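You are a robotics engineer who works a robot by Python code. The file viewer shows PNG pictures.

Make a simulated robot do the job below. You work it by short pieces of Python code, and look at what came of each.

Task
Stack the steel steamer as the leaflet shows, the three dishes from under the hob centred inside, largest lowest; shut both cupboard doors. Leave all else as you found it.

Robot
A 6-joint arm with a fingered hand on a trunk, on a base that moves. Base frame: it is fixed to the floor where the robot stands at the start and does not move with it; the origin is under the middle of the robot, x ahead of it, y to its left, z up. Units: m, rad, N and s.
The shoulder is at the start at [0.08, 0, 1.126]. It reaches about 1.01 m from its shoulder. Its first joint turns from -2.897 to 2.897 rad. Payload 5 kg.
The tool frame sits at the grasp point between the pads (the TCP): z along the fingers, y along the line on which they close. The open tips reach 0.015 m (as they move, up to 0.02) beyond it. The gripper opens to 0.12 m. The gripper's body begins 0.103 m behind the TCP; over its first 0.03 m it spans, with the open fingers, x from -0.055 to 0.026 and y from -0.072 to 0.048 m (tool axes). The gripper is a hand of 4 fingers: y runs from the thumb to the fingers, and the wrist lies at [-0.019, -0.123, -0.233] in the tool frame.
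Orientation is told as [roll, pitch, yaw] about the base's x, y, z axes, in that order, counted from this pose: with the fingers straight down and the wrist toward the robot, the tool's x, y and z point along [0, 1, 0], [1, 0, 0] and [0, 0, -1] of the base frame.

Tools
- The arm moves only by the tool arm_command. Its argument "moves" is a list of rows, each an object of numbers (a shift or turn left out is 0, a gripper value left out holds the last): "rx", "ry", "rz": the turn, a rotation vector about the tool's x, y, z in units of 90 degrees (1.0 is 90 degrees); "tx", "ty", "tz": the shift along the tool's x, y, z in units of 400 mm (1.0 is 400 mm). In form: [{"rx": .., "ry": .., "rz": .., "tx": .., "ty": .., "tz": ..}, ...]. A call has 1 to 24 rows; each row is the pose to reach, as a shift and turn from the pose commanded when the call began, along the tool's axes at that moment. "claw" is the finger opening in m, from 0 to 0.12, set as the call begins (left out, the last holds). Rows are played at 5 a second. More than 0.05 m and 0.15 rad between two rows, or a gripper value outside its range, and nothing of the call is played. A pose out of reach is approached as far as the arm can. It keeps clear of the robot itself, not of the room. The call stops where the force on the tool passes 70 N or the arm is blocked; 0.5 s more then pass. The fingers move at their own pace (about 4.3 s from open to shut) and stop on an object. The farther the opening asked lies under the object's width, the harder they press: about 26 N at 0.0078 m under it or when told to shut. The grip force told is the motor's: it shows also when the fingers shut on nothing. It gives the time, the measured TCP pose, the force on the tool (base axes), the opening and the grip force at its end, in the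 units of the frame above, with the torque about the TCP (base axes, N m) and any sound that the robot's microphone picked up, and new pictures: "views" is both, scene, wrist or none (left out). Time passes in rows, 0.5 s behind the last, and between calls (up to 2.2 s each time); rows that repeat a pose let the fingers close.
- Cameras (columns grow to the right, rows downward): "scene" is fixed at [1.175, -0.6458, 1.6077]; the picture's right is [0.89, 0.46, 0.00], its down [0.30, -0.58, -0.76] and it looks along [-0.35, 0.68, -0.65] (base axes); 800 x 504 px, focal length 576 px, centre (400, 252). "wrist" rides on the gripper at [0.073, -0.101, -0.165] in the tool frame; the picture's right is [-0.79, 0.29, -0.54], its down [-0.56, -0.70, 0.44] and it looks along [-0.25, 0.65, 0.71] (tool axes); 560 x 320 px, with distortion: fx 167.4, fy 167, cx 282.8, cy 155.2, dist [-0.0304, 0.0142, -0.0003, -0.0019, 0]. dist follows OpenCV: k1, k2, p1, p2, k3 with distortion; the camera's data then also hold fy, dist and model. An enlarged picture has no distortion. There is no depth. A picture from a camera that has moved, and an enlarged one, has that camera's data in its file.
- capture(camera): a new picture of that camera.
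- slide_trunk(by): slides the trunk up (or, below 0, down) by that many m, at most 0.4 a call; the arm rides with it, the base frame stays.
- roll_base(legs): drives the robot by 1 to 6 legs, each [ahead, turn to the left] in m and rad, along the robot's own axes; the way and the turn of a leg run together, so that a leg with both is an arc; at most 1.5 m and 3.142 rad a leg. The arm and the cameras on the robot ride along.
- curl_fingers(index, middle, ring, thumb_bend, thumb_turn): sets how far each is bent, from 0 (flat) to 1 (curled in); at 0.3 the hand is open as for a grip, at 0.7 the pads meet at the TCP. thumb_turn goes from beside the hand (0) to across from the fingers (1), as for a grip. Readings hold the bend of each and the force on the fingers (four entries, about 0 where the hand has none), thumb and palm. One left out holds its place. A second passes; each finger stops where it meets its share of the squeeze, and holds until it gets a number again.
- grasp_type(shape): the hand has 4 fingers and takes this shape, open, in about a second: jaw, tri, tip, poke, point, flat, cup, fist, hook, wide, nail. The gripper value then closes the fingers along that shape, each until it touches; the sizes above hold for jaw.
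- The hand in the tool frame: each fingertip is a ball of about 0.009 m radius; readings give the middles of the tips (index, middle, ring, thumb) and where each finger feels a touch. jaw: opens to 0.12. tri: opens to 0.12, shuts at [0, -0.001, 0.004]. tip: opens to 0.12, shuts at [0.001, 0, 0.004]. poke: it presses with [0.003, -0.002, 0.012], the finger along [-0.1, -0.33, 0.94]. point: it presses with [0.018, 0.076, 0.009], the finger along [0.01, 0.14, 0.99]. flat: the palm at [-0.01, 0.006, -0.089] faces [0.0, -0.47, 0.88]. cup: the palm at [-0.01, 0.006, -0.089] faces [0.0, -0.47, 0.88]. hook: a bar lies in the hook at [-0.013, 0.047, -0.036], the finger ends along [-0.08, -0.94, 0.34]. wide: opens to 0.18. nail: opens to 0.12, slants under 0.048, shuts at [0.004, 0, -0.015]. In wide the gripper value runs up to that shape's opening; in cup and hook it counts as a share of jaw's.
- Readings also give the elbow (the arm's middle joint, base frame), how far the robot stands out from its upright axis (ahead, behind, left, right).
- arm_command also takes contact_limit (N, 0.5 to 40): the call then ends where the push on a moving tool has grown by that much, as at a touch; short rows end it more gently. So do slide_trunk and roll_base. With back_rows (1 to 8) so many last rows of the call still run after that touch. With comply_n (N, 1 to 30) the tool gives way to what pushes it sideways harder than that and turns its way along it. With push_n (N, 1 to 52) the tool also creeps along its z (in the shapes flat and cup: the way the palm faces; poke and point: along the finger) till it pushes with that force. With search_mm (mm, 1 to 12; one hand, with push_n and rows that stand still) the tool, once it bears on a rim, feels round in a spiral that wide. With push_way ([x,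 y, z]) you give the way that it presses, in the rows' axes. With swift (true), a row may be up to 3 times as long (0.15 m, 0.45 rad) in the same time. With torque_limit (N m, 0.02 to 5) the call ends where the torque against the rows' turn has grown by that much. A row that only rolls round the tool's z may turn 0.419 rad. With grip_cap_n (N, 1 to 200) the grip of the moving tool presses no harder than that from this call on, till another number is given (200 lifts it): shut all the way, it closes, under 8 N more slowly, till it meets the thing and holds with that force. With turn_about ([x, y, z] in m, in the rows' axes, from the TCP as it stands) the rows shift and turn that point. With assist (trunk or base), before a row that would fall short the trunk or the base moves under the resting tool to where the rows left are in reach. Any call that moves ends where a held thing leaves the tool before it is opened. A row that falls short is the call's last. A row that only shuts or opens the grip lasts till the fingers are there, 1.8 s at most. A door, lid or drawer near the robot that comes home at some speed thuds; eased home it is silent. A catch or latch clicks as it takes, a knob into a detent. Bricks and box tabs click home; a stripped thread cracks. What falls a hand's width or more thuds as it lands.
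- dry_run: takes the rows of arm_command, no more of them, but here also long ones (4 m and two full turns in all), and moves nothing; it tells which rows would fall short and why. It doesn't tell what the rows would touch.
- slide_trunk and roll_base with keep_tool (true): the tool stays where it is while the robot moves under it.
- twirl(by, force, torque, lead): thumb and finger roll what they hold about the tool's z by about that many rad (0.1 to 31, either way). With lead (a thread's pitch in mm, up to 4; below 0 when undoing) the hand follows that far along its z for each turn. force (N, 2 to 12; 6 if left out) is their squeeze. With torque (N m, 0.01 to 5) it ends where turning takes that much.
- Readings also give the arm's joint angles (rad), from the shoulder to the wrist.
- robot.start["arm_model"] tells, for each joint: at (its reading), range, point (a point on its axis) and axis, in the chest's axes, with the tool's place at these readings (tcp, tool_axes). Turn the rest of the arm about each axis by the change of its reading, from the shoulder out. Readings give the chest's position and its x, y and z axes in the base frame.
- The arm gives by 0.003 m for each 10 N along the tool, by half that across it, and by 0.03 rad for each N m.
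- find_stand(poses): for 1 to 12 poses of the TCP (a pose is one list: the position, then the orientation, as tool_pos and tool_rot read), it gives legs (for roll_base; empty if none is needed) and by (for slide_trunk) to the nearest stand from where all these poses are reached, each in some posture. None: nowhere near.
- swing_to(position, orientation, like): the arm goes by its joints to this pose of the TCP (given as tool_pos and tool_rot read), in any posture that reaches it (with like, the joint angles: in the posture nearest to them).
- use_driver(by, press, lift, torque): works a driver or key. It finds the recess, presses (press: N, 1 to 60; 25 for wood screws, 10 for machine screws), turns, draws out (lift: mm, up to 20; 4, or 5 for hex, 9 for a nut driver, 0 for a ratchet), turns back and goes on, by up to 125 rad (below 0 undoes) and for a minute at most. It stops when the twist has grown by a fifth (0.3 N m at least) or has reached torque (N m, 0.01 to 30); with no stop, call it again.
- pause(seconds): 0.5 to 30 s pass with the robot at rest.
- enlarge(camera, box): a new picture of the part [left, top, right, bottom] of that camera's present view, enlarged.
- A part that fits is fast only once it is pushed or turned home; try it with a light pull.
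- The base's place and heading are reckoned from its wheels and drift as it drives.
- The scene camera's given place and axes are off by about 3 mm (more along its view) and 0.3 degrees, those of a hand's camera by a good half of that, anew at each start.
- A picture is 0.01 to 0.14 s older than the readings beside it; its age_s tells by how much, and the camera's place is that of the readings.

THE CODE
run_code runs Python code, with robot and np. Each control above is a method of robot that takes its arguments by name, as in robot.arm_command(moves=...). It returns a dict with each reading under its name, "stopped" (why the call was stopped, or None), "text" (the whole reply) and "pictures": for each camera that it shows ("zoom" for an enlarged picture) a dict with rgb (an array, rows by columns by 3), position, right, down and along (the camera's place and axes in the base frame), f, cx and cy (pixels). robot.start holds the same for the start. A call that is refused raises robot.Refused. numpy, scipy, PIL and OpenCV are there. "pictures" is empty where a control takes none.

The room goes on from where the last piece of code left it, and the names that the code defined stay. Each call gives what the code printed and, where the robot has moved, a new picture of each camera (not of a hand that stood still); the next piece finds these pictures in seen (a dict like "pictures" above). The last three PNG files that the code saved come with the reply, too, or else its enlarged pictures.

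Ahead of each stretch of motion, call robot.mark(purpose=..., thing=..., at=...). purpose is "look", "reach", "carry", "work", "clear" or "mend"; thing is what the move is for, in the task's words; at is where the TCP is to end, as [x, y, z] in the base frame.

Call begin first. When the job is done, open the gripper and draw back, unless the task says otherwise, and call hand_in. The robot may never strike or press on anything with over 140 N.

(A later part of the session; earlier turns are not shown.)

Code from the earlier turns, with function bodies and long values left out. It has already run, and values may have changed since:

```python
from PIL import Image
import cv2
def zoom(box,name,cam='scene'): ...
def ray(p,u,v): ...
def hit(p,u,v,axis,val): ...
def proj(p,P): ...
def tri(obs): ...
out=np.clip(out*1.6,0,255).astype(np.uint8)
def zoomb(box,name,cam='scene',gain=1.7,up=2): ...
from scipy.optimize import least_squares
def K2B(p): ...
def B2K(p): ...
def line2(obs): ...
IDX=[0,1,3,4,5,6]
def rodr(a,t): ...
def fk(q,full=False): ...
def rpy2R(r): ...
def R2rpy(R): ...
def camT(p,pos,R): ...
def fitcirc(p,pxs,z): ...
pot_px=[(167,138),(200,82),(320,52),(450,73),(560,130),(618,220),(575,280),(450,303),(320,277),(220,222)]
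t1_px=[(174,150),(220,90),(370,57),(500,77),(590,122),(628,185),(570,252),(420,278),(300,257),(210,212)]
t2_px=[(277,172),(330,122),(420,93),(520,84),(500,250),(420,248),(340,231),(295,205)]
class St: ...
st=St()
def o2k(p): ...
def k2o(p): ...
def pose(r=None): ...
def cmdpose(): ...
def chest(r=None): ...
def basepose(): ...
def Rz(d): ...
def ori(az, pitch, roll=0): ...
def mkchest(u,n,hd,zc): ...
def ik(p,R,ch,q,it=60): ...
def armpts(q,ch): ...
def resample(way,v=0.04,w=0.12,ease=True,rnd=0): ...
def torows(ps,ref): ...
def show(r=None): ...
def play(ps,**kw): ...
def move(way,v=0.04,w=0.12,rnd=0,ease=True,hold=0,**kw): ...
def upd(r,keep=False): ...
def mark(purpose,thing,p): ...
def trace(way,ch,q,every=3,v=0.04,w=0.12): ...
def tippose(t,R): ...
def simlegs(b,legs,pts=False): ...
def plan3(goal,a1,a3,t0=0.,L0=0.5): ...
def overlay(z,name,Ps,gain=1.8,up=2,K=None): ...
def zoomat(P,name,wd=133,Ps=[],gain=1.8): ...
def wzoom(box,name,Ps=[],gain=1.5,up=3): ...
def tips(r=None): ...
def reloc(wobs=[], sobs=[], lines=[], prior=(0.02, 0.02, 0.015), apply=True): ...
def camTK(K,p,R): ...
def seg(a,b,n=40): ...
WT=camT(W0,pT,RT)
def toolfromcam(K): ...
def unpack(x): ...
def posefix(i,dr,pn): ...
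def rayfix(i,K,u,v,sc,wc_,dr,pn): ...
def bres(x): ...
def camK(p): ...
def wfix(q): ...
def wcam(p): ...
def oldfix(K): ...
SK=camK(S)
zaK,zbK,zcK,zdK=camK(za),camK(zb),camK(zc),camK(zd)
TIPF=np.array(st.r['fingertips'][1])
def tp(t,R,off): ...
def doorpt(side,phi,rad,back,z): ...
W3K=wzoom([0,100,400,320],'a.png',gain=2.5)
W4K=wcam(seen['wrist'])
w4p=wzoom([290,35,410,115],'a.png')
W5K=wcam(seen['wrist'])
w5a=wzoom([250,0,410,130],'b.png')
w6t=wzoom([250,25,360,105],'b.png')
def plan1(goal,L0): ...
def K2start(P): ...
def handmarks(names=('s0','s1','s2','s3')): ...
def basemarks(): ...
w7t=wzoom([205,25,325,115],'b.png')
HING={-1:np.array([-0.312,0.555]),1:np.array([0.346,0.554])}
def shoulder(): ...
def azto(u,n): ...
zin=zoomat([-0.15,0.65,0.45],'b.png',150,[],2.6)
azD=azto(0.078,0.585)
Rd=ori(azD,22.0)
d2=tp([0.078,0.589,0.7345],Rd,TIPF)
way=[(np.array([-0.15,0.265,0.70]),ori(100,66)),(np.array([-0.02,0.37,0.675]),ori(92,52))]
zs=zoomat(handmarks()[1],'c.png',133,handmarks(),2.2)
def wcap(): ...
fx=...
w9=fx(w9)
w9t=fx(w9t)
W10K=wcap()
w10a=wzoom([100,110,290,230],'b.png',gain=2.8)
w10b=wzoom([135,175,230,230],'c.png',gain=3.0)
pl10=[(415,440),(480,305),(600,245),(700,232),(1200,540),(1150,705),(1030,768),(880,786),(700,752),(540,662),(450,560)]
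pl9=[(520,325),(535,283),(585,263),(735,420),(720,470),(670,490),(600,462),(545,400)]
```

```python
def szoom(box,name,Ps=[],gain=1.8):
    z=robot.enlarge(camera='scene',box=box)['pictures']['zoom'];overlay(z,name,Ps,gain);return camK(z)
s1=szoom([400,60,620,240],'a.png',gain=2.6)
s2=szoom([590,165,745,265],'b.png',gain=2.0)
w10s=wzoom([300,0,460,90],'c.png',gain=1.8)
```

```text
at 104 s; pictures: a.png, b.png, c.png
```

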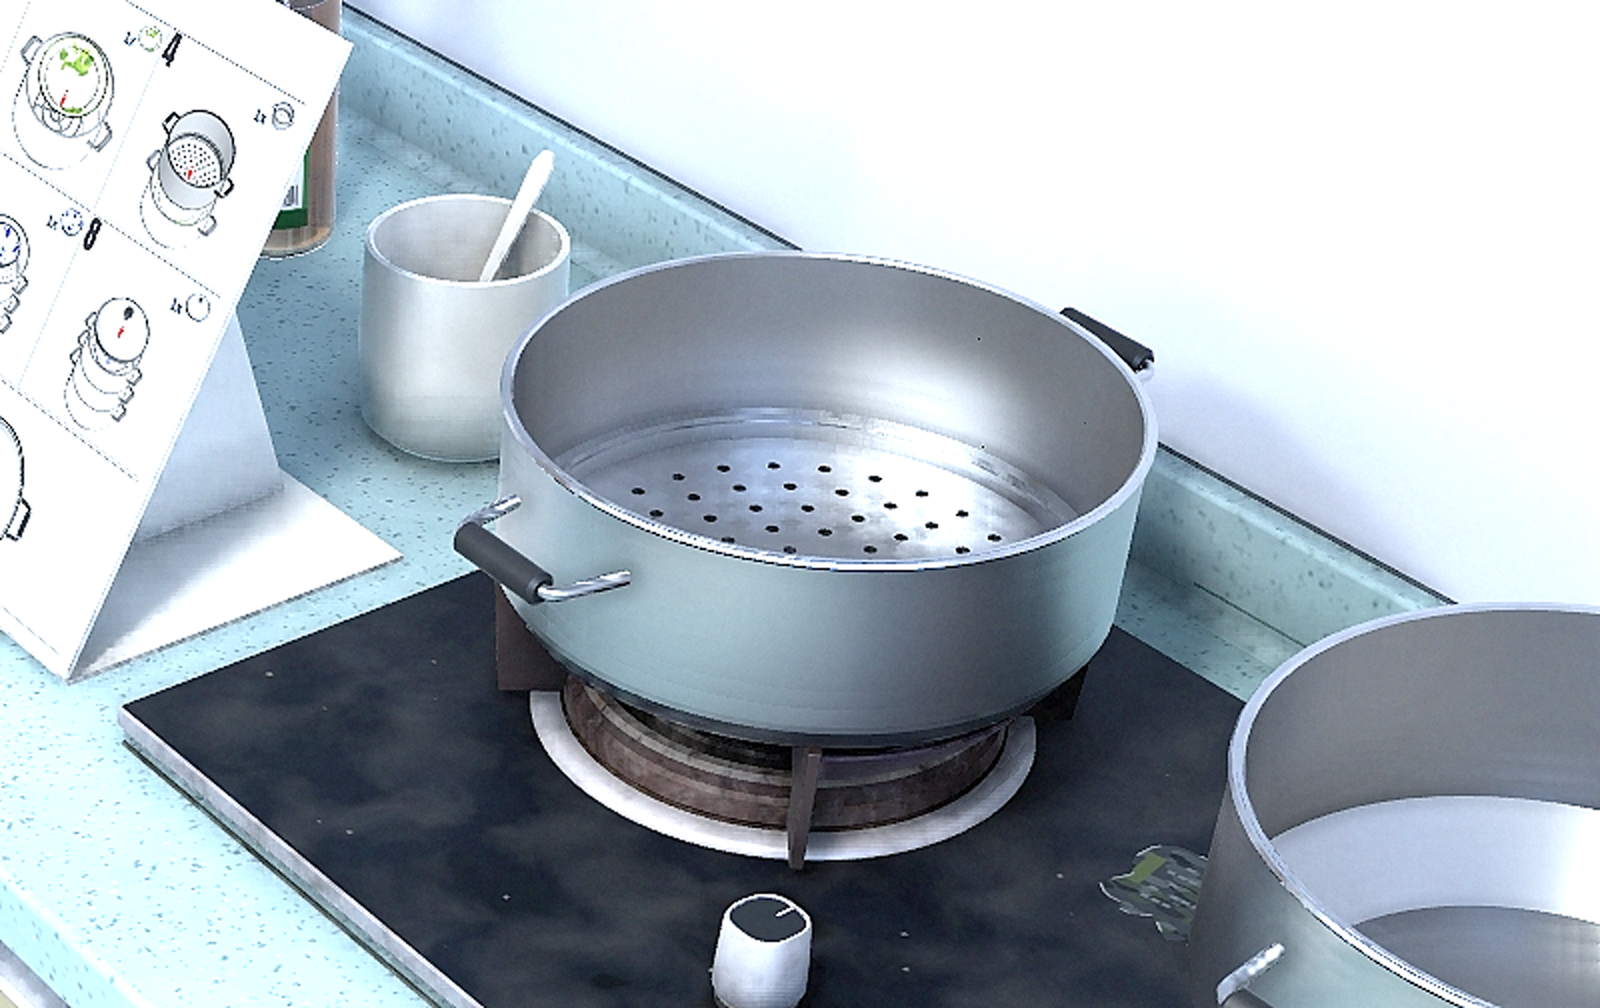

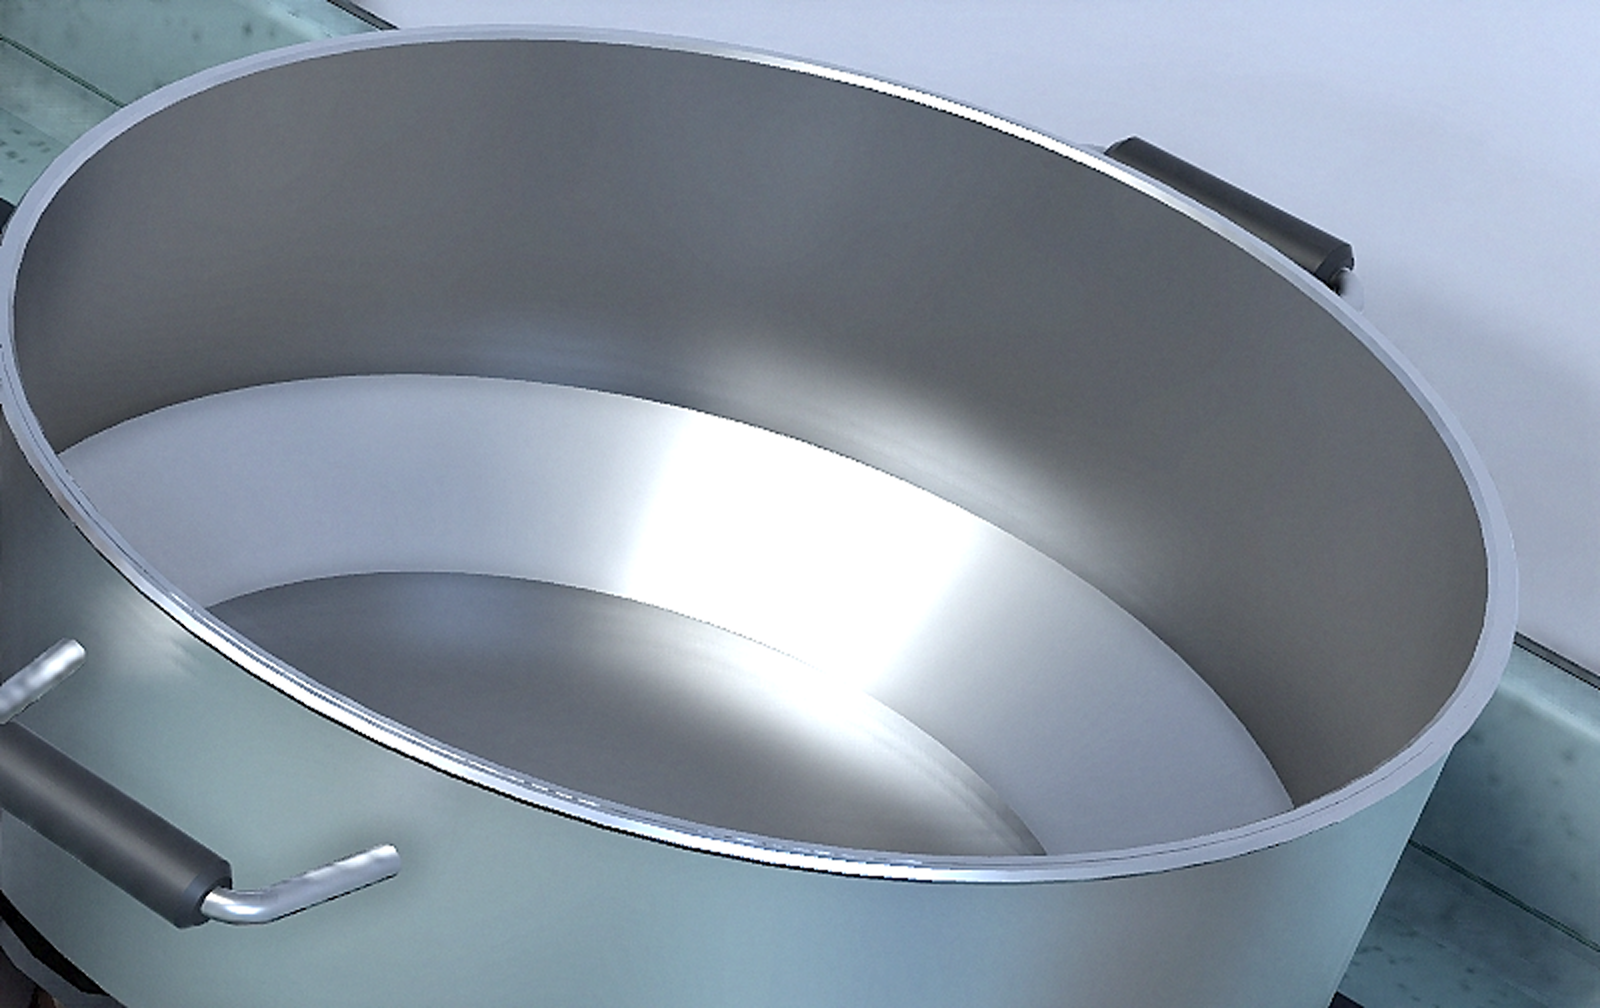

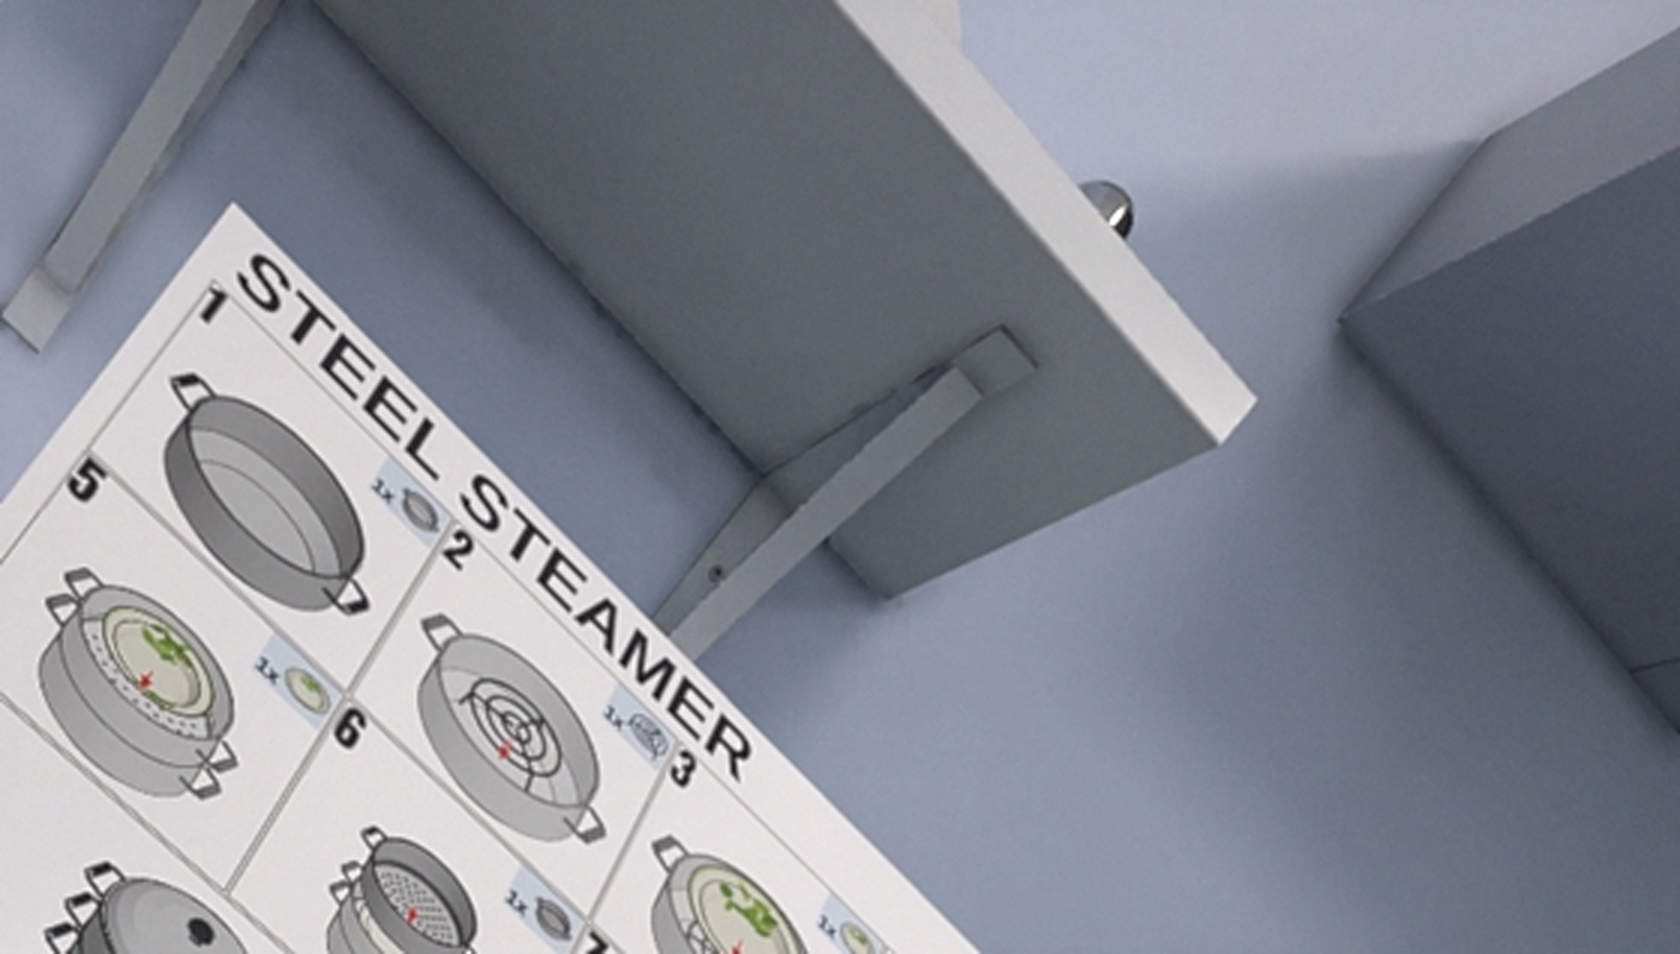

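```python
def circ(c,r,n=60,R=np.eye(3)):
    t=np.linspace(0,2*np.pi,n,endpoint=False);return list(np.array(c)+np.c_[r*np.cos(t),r*np.sin(t),0*t]@R.T)
def fit3(obs,x0,fixR=None,tilt=False):
    def res(x):
        nrm=np.array([x[4],x[5],1.]) if tilt else np.array([0,0,1.]);nrm/=np.linalg.norm(nrm);e=[]
        a=np.cross(nrm,[0,1,0]);a/=np.linalg.norm(a);b=np.cross(nrm,a);t=np.linspace(0,2*np.pi,361)
        C=x[:3]+x[3]*(np.outer(np.cos(t),a)+np.outer(np.sin(t),b))
        for K,px in obs:
            U=proj(K,C);sc_=np.linalg.norm(x[:3]-K['position'])/K['f'];A=U[:-1];D=U[1:]-A
            for w in px:
                tt=np.clip(((w-A)*D).sum(1)/(D*D).sum(1),0,1);dd=np.linalg.norm(A+tt[:,None]*D-w,axis=1);i=dd.argmin()
                e.append(dd[i]*sc_*np.sign(D[i,0]*(w-A[i])[1]-D[i,1]*(w-A[i])[0])/0.0005)
        if fixR: e.append((x[3]-fixR)/0.0001)
        return np.array(e)
    s=least_squares(res,np.array(x0,float),x_scale=0.01);print('fit',s.x,'rms mm',round(float(np.sqrt(np.mean(s.fun**2))*0.5),2));return s.x
potrim=[(zbK,np.array(pot_px,float)),(w4p,np.array([(486,228),(530,188),(600,178),(720,208),(860,281),(980,375),(1186,670),(1170,742)])/3)]
POT=fit3(potrim,[0.9,0.876,0.985,0.132])
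T1=fit3([(zaK,np.array(t1_px,float)),(w6t,np.array([(468,220),(520,165),(600,149),(720,175),(1080,452),(1150,580),(1182,700),(1160,785)])/3)],[0.513,0.876,0.966,0.132])
T2=fit3([(zcK,np.array(t2_px,float)),(w7t,np.array([(456,210),(520,176),(620,205),(700,248),(980,462),(1080,585),(1150,730),(1155,795)])/3),(w9t,np.array([(560,165),(650,205),(760,280),(900,397),(1040,537),(1135,675)])/3)],[-0.275,0.76,0.9,0.132])
s3=szoom([250,35,383,119],'a.png',circ([T2[0],T2[1],0.85],0.0725)+circ(T2[:3],T2[3]),2.4)
im=Image.fromarray(out);c_=Image.new('RGB',(1800,1000))
for i,bx in enumerate([(400,180,730,425),(760,180,1090,425),(40,500,370,745),(760,500,1090,745)]): c_.paste(im.crop(bx).resize((660,490),Image.LANCZOS),((i%2)*700,(i//2)*500))
c_.crop((0,0,1400,1000)).save('b.png')
overlay(w5a,'c.png',[],1.8,3,w5a)
```

```text
fit [0.8996 0.8723 0.9838 0.1311] rms mm 1.35
fit [0.5165 0.8704 0.9691 0.1313] rms mm 0.51
fit [-0.2802  0.7697  0.8897  0.1319] rms mm 1.41
at 104 s; pictures: a.png, b.png, c.png
```

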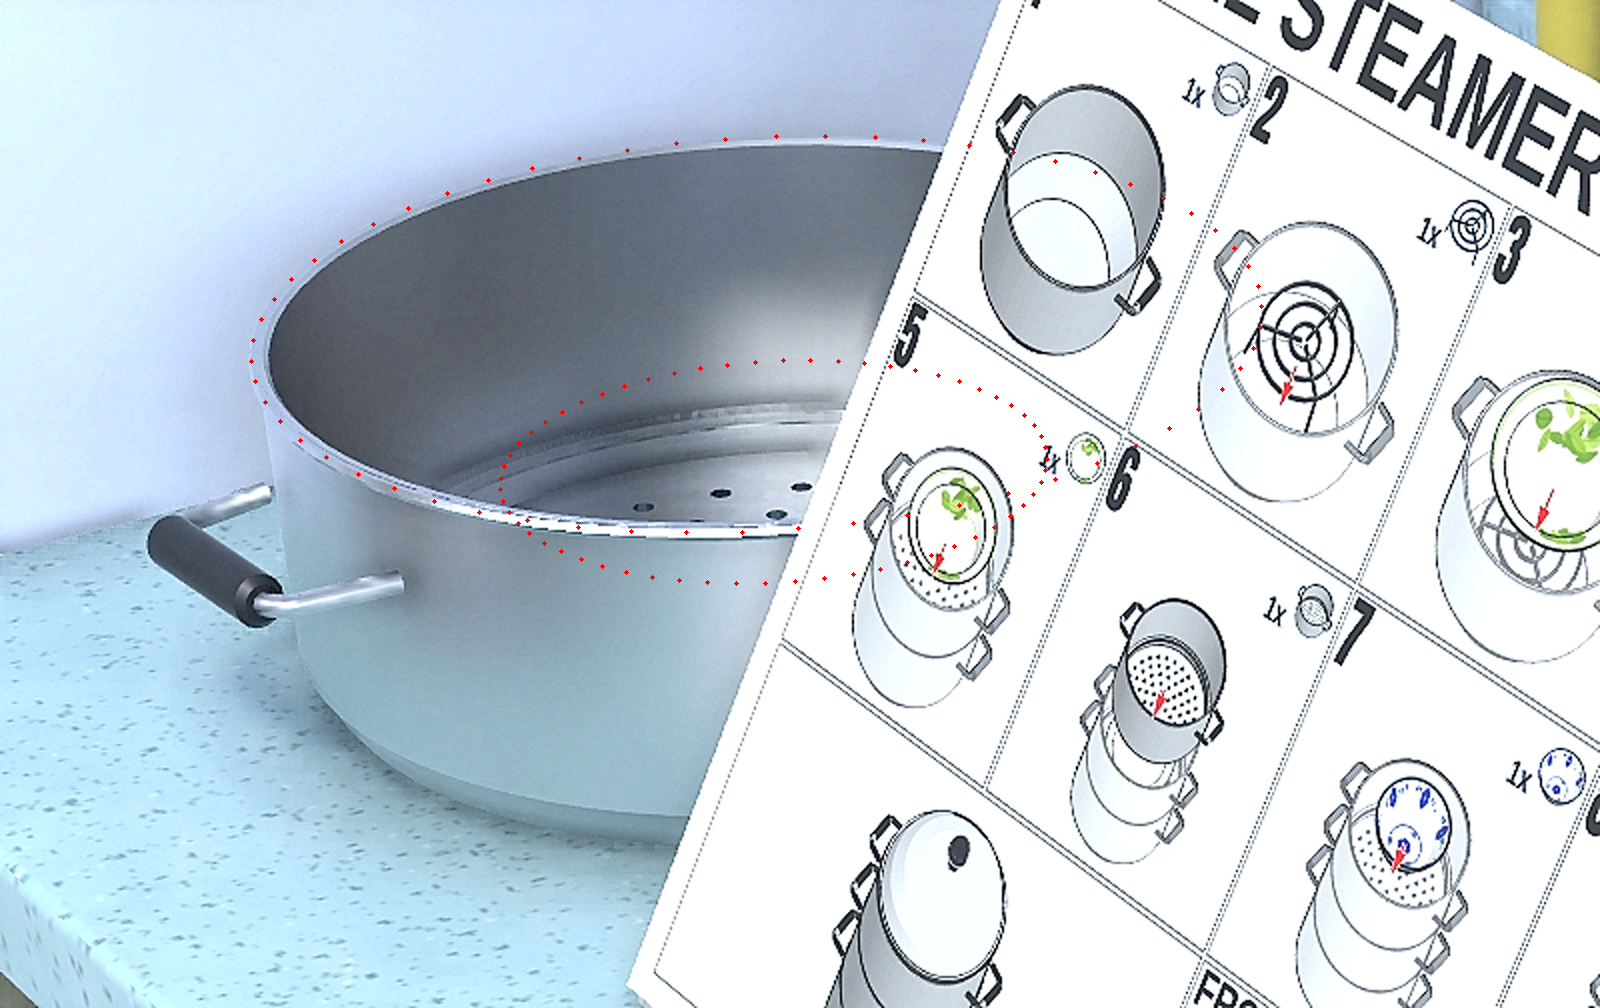

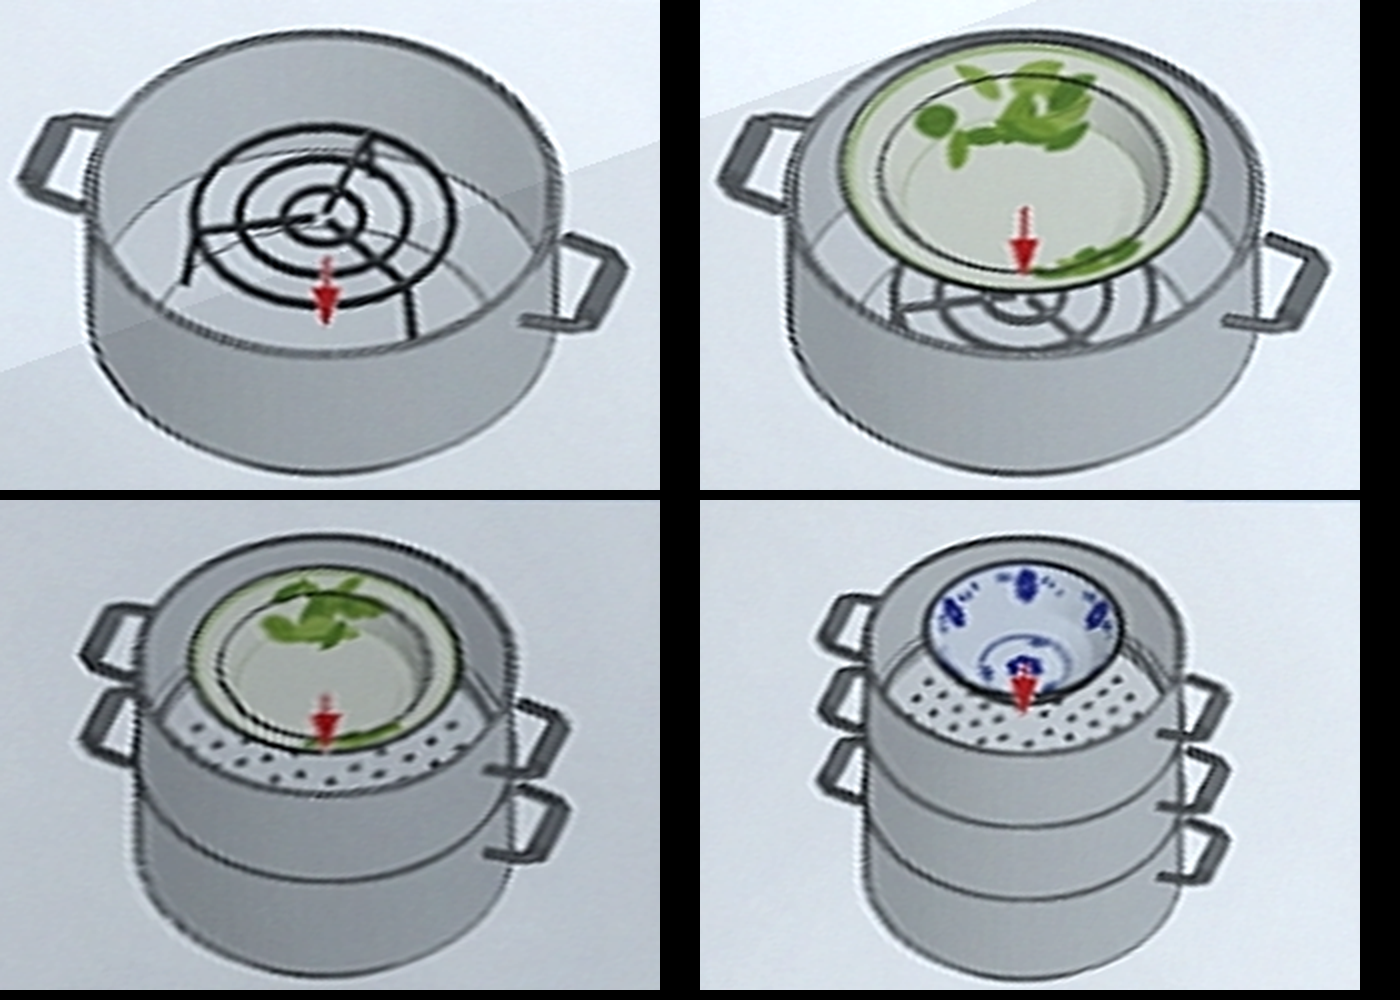

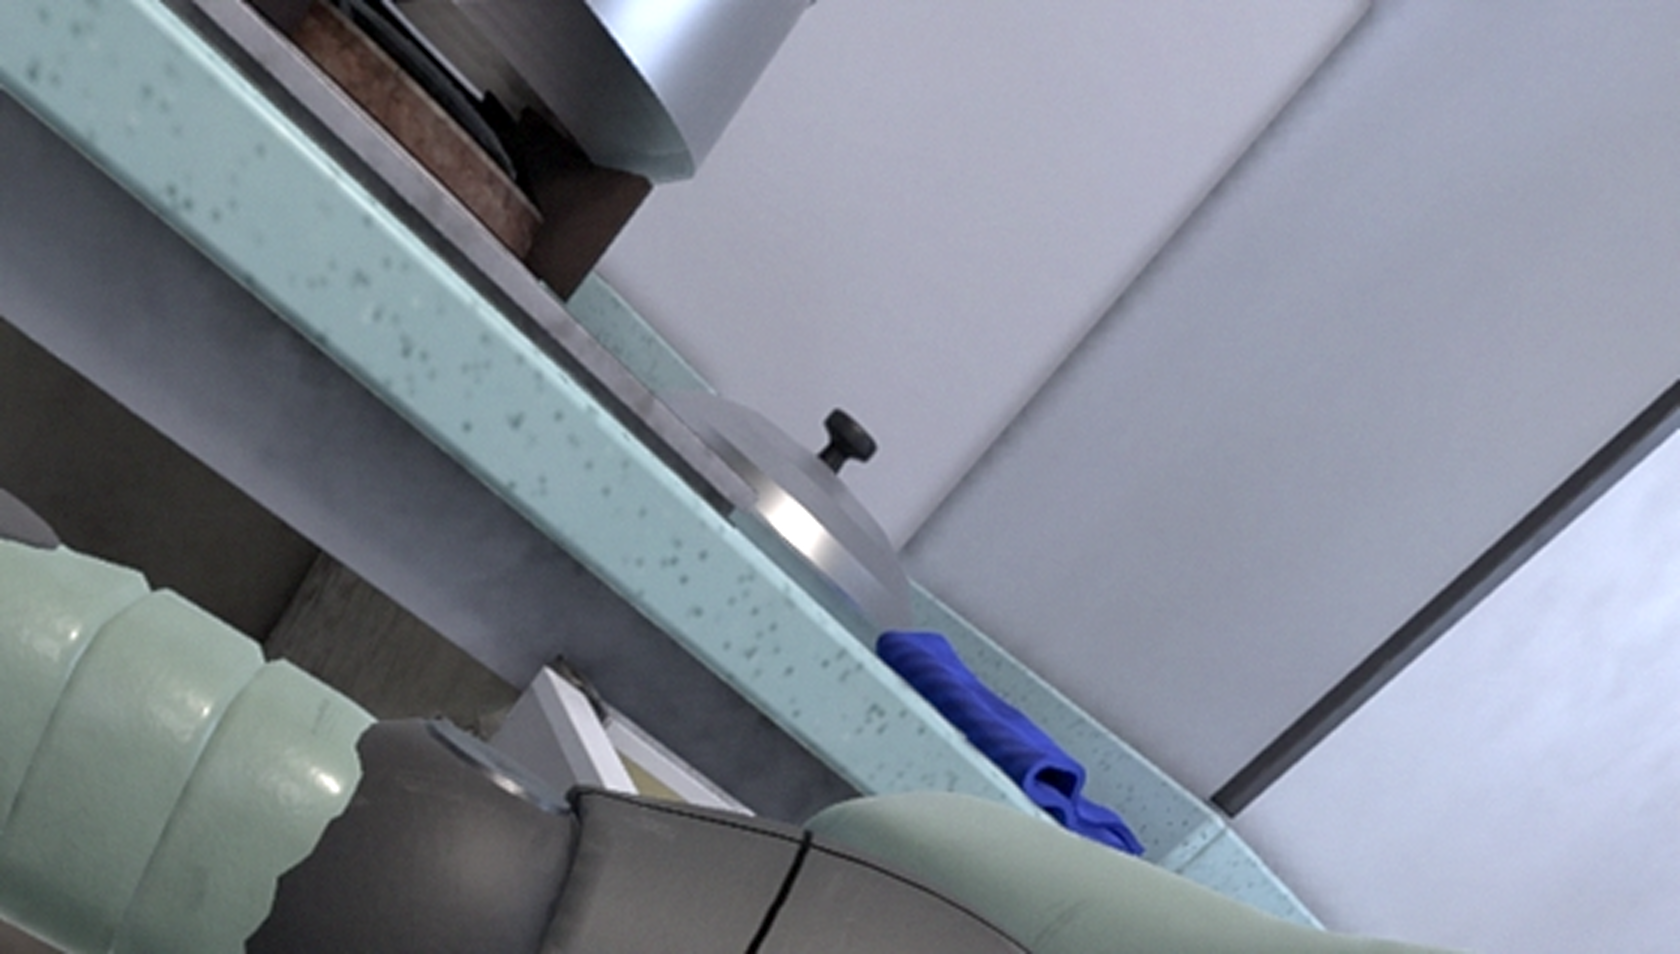

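```python
def sdbox(P,lo,hi):
    c=(np.array(lo)+hi)/2;h=(np.array(hi)-lo)/2;d=np.abs(P-c)-h
    return np.linalg.norm(np.maximum(d,0),axis=1)+np.minimum(d.max(1),0)
def sdcyl(P,c,r,z0,z1,rin=None):
    rr=np.linalg.norm(P[:,:2]-c[:2],axis=1);dr_=rr-r if rin is None else np.abs(rr-(r+rin)/2)-(r-rin)/2
    d=np.c_[dr_,np.abs(P[:,2]-(z0+z1)/2)-(z1-z0)/2];return np.linalg.norm(np.maximum(d,0),axis=1)+np.minimum(d.max(1),0)
def sddoor(P,h,side,phi,w=0.33):
    f=np.radians(phi);d=np.array([-side*np.cos(f),-np.sin(f)]);b=np.array([-side*np.sin(f),np.cos(f)]);q=P[:,:2]-h
    return sdbox(np.c_[q@d,q@b,P[:,2]],[0,-0.003,0.11],[w,0.019,0.723])
B_=lambda lo,hi:(lambda P:sdbox(P,lo,hi))
OBS={'top':B_([-0.46,0.537,0.76],[2.3,1.14,0.798]),'fascia':B_([-0.46,0.597,0.70],[1.7,1.14,0.76]),'wallL':B_([-0.6,-2,0],[-0.445,1.2,2.5]),'wallB':B_([-0.6,1.125,0],[2.3,1.3,2.5]),
'handle':B_([-0.46,0.12,0.9],[-0.38,0.33,1.06]),'far':B_([1.66,-1.5,0],[2.3,1.14,0.8]),'hood':B_([0.32,0.70,1.585],[1.11,1.14,2.0]),'wshelf':B_([-0.265,0.935,1.2],[0.245,1.14,1.5]),
'hob':B_([0.345,0.636,0.79],[1.066,1.05,0.813]),'knobs':B_([0.635,0.715,0.81],[0.785,0.775,0.858]),'plinth':B_([-0.46,0.572,0],[1.7,1.14,0.118]),
'sideL':B_([-0.46,0.553,0.1],[-0.305,1.14,0.723]),'mid':B_([0.335,0.551,0.1],[1.04,1.14,0.723]),'right':B_([1.335,0.55,0.1],[1.7,1.14,0.723]),
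'shelf':B_([-0.31,0.619,0.417],[0.34,1.14,0.436]),'pan':lambda P:sdcyl(P,np.array([-0.16,0.735]),0.092,0.436,0.56),'pan2':lambda P:sdcyl(P,np.array([0.19,0.89]),0.1,0.11,0.25),
'doorD':B_([0.02,0.552,0.11],[0.35,0.574,0.723]),'doorC':B_([1.03,0.55,0.11],[1.35,0.572,0.723]),'doorE':lambda P:sddoor(P,HING[-1],-1,86),
'leaflet':lambda P:sdbox(np.c_[P[:,0],(P[:,1]-0.637)*0.5+(P[:,2]-0.8)*0.866,(P[:,1]-0.637)*0.866-(P[:,2]-0.8)*0.5],[-0.122,0,-0.003],[0.303,0.305,0.02]),
'bottles':B_([-0.15,0.9,0.8],[0.3,1.1,1.07]),'column':B_([1.55,0.85,0.8],[2.3,1.14,2.5]),
'pot':lambda P:sdcyl(P,POT,0.1315,0.82,POT[2],0.126),'t1':lambda P:sdcyl(P,T1,0.1315,0.82,T1[2],0.126),'t2':lambda P:sdcyl(P,T2,0.1315,0.8,T2[2],0.126)}
def handsph(ft=None):
    ft=np.array(ft if ft is not None else st.r['fingertips']);S_=[[-0.019,-0.081,-0.177,0.043],[-0.015,-0.04,-0.13,0.036],[-0.033,0,-0.108,0.024],[0.002,0,-0.108,0.024],[0.075,-0.108,-0.172,0.024],[0.04,-0.095,-0.175,0.015]]
    for x,t in zip((0.01,-0.015,-0.04),ft[:3]):
        m=np.array([x,0.036,-0.086]);d=t-m;nn=np.array([0,d[2],-d[1]]);nn/=np.linalg.norm(nn)
        for f,o,r in((0,0,0.015),(0.25,0.009,0.012),(0.48,0.018,0.011),(0.8,0.012,0.01),(1,0,0.009)): S_.append([*(m+f*d+o*nn),r])
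    m=np.array([0.005,-0.045,-0.12]);d=ft[3]-m
    for f,o,r in((0.15,0.004,0.02),(0.36,0.008,0.015),(0.58,0.008,0.012),(0.8,0.005,0.011),(1,0,0.01)): S_.append([*(m+f*d+[0,-o,0]),r])
    return np.array(S_)
def robotsph(q,ch,hs):
    t,Rt,P,A=fk(q,True);out=[np.c_[hs[:,:3]@Rt.T+t,hs[:,3]]]
    out.append(np.c_[np.linspace(P[1],P[2],7),np.full(7,0.07)]);out.append(np.c_[np.linspace(P[3],P[4],6),[0.058,0.052,0.048,0.046,0.046,0.052]])
    out.append(np.c_[[P[4]+0.05*A[4],P[4]-0.03*A[4]],[0.02,0.025]])
    o=np.vstack(out);o[:,:3]=o[:,:3]@ch[1].T+ch[0];return o
def clear(q,ch,hs=None,skip=()):
    hs=handsph() if hs is None else hs;o=robotsph(q,ch,hs);best=(9,'',0)
    for k,f in OBS.items():
        if k in skip: continue
        d=f(o[:,:3])-o[:,3];i=d.argmin()
        if d[i]<best[0]: best=(round(float(d[i]),3),k,int(i) if i<len(hs) else 'arm%d'%(i-len(hs)))
    d=sdcyl(o[:,:3],ch[0],0.31,0,0.26)-o[:,3]
    if d.min()<best[0]: best=(round(float(d.min()),3),'base',int(d.argmin()))
    return best
def trace(way,ch,q,every=3,v=0.04,w=0.12,hs=None,skip=(),rnd=0):
    ps=[way[0]]+resample(way,v,w,rnd=rnd);mn=(9,)
    for i,(p,R) in enumerate(ps):
        q,e=ik(p,R,ch,q);c=clear(q,ch,hs,skip)
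        if c[0]<mn[0]: mn=c+(i,)
        if (every and i%every==0) or e>2e-3 or i==len(ps)-1:
            A=armpts(q,ch);print(i,np.round(p,3),'q',np.round(q[IDX],2),'e',round(e,3),'wr',np.round(A[4],2),c)
    print('  min clearance',mn);return q
from matplotlib.path import Path as MPath
```

```text
Traceback (most recent call last):
  File "code47", line 51, in <module>
    from matplotlib.path import Path as MPath
ModuleNotFoundError: No module named 'matplotlib'
at 104 s; pictures: none, as the robot has not moved
```

```python
mask=np.ones((320,560),np.uint8)
cv2.fillPoly(mask,[np.array([(85,15),(135,18),(270,95),(345,105),(430,130),(560,145),(560,320),(460,320),(400,262),(360,198),(250,152),(160,100),(88,50)])],0)
mask[0]=mask[-1]=0;mask[:,0]=mask[:,-1]=0
DT=cv2.distanceTransform(mask,cv2.DIST_L2,5)
def wview(p,R):
    q=dict(WT);q['position']=p+R@WT['position']
    for k in('right','down','along'): q[k]=R@WT[k]
    return q
def vis(p,R,T,DT=DT):
    K=wview(p,R);T=np.array(T)
    if ((T-K['position'])@K['along']).min()<0.02: return 0
    U=np.clip(proj(K,T),0,[559,319]).astype(int);return DT[U[:,1],U[:,0]].min()
T=[[0.22,0.70,0.13],[0.1,0.66,0.13],[0.25,0.75,0.47],[0.2,1.0,0.47],[-0.16,0.9,0.14]]
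ch=chest();res=[];p0,R0c=cmdpose()
for az in range(50,100,8):
  for pit in range(25,65,8):
    for roll in range(-60,61,15):
      for cam in ([-0.22,0.42,0.52],[-0.22,0.38,0.52],[-0.2,0.44,0.55]):
        R=ori(az,pit,roll);p=np.array(cam)-R@WT['position'];v=vis(p,R,T)
        if v<8: continue
        q,e=ik(p,R,ch,st.r['joint angles'])
        if e>1e-3: continue
        c=clear(q,ch)
        if c[0]>0.02: res.append((round(float(v)),az,pit,roll,cam,c,np.round(q[IDX],2)))
for x in sorted(res,key=lambda x:-x[0])[:15]: print(x)
```

```text
(22, 50, 41, -45, [-0.22, 0.38, 0.52], (0.021, 'pan', 10), array([-1.84,  0.46,  1.27, -1.07, -0.73,  0.51]))
(10, 50, 41, -30, [-0.22, 0.42, 0.52], (0.023, 'pan', 10), array([-1.83,  0.52,  1.11, -1.32, -0.8 ,  0.96]))
at 104 s; pictures: none, as the robot has not moved
```

```python
R=ori(50,41,-45);p=np.array([-0.22,0.38,0.52])-R@WT['position'];print(p)
way=[(np.array([-0.06,0.44,0.54]),ori(68,45,-26)),(p,R)]
trace([cmdpose()]+way,chest(),st.r['joint angles'],1,rnd=1.5)
def chk(way,lim=0.012,hs=None,skip=(),v=0.04,w=0.12,rnd=0,ch=None):
    q=st.r['joint angles'];ch=ch or chest()
    for p,R in resample([cmdpose()]+way,v,w,rnd=rnd):
        q,e=ik(p,R,ch,q);c=clear(q,ch,hs,skip);assert e<3e-3 and c[0]>lim,(p,e,c)
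chk(way,rnd=1.5)
mark('look','trivet and dishes in the cupboard',p)
move(way,rnd=1.5)
W11K=wcap();overlay(W11K,'a.png',[],2.8,3,W11K)
```

```text
[-0.1027  0.5488  0.5072]
0 [-0.02   0.368  0.675] q [-1.56  0.13  2.34 -0.08 -1.17  0.05] e 0.0 wr [0.01 0.13 0.78] (0.097, 'top', 15)
1 [-0.026  0.378  0.656] q [-1.6   0.12  2.29 -0.15 -1.09  0.06] e 0.0 wr [-0.    0.14  0.76] (0.096, 'top', 15)
2 [-0.035  0.395  0.625] q [-1.65  0.1   2.19 -0.26 -0.97  0.08] e 0.0 wr [-0.03  0.15  0.73] (0.089, 'doorD', 20)
3 [-0.044  0.411  0.594] q [-1.69  0.1   2.07 -0.39 -0.87  0.13] e 0.0 wr [-0.05  0.17  0.7 ] (0.08, 'doorD', 20)
4 [-0.054  0.43   0.567] q [-1.73  0.11  1.95 -0.53 -0.78  0.21] e 0.0 wr [-0.07  0.18  0.66] (0.072, 'doorD', 20)
5 [-0.064  0.454  0.545] q [-1.77  0.16  1.81 -0.68 -0.73  0.29] e 0.0 wr [-0.09  0.21  0.64] (0.062, 'doorE', 25)
6 [-0.076  0.481  0.529] q [-1.8   0.24  1.66 -0.81 -0.73  0.35] e 0.0 wr [-0.12  0.24  0.62] (0.05, 'doorE', 25)
7 [-0.089  0.513  0.518] q [-1.82  0.34  1.49 -0.93 -0.73  0.42] e 0.0 wr [-0.14  0.27  0.62] (0.039, 'doorE', 25)
8 [-0.098  0.537  0.511] q [-1.84  0.42  1.34 -1.02 -0.73  0.48] e 0.0 wr [-0.16  0.3   0.61] (0.031, 'doorE', 25)
9 [-0.103  0.549  0.507] q [-1.84  0.46  1.27 -1.07 -0.73  0.51] e 0.0 wr [-0.17  0.31  0.6 ] (0.021, 'pan', 10)
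  min clearance (0.021, 'pan', 10, 9)
t 106.1 stop None TCP [-0.1039  0.5502  0.5069] z [ 0.4852  0.5764 -0.6576] y [-0.24    0.8109  0.5337]
 F [-0.3 -0.7  0.9] T [ 0.02 -0.03 -0.01] gap 0.1845 grip 0.1 ff [0.1, 0.0, 0.0, 0.0, 0.0, 0.0] bend [0.19, 0.22, 0.22, 0.29, 0.02]
 q [-1.843, 0.468, 0.0, 1.258, -1.07, -0.737, 0.513] chest z 0.9375 base [-0.0362 -0.2133  0.1265]
  | joints allow a turn about the tool's z of: [1.047, -2.269]
at 106 s; pictures: scene, wrist, a.png
```

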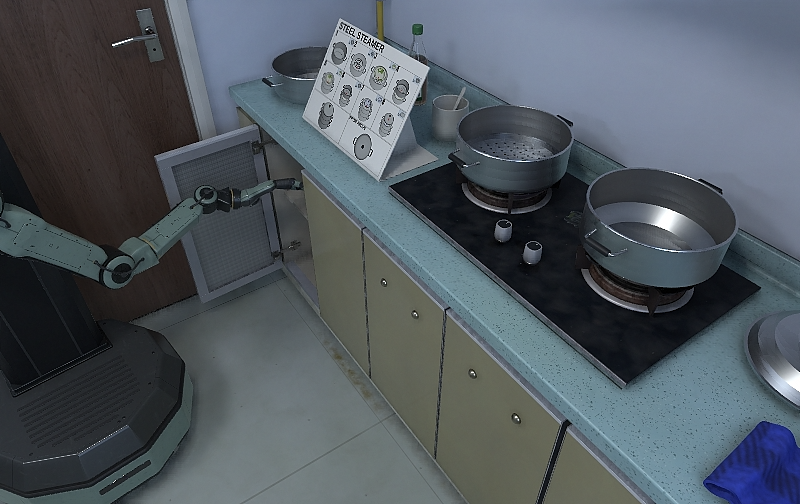

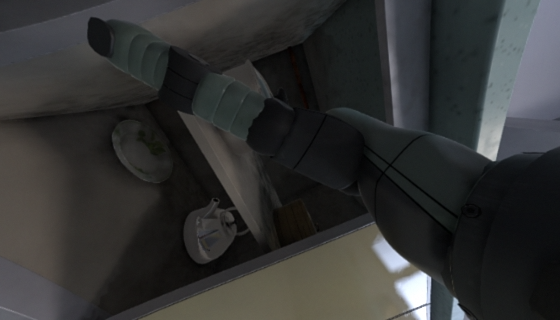

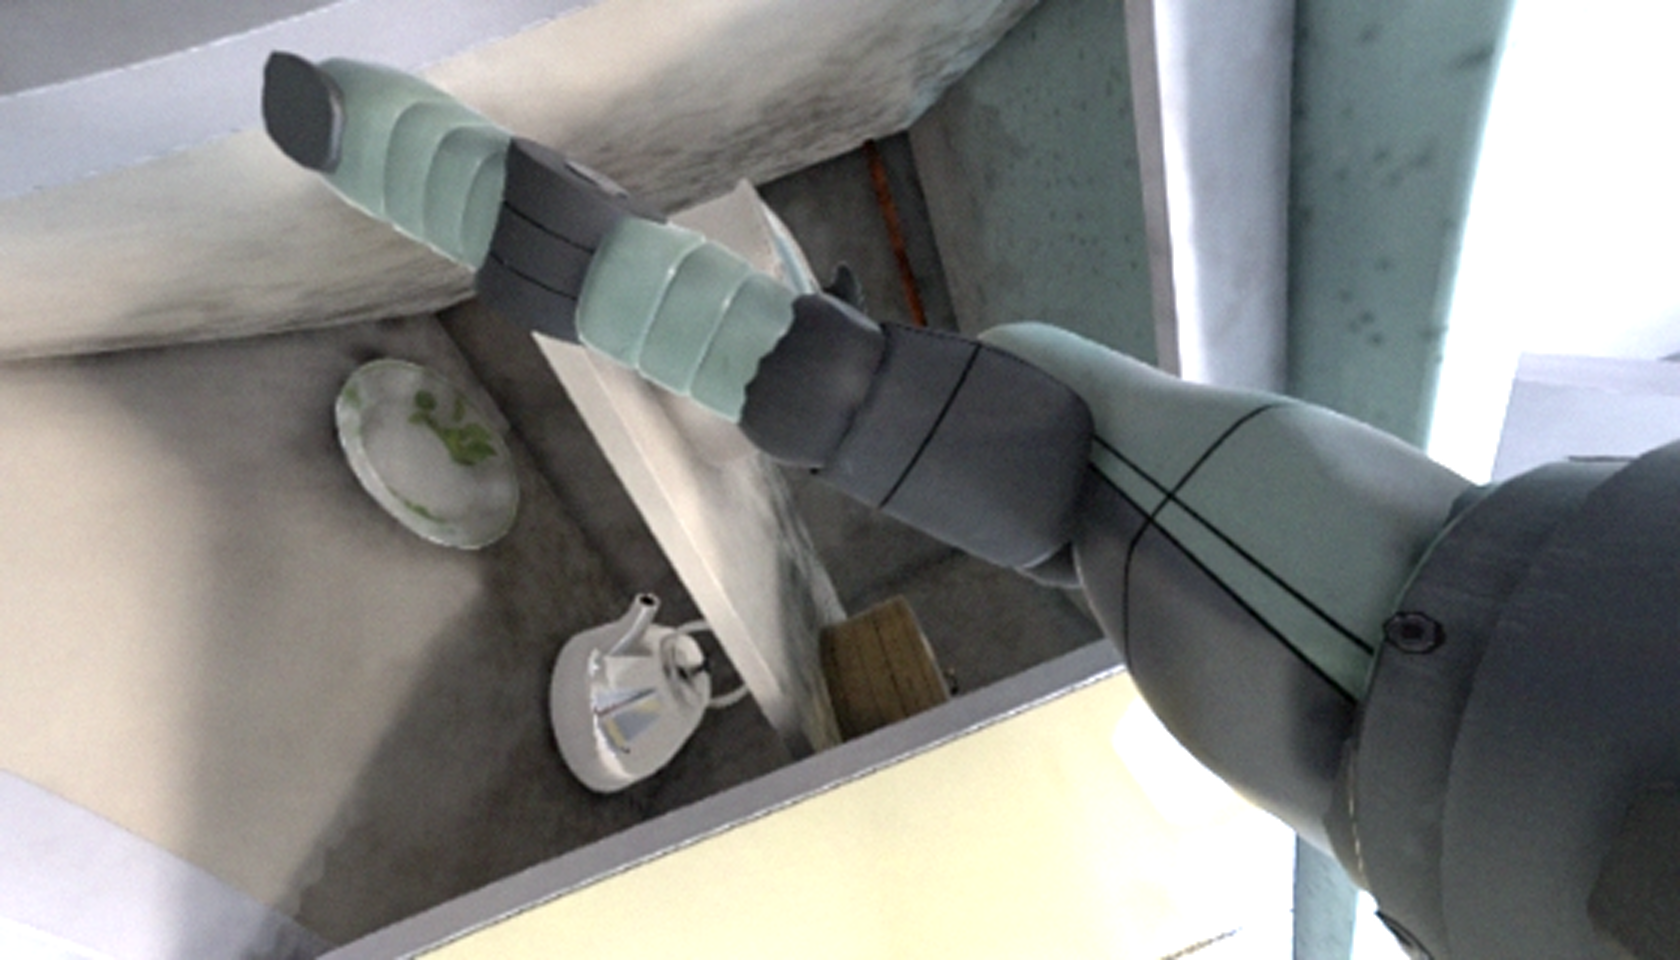

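```python
w11=wzoom([92,112,197,190],'a.png',gain=3.2)
w11b=wzoom([0,130,280,320],'b.png',gain=3.0)
print(w11['position'])
```

```text
[-0.2186  0.3796  0.5229]
at 106 s; pictures: a.png, b.png
```

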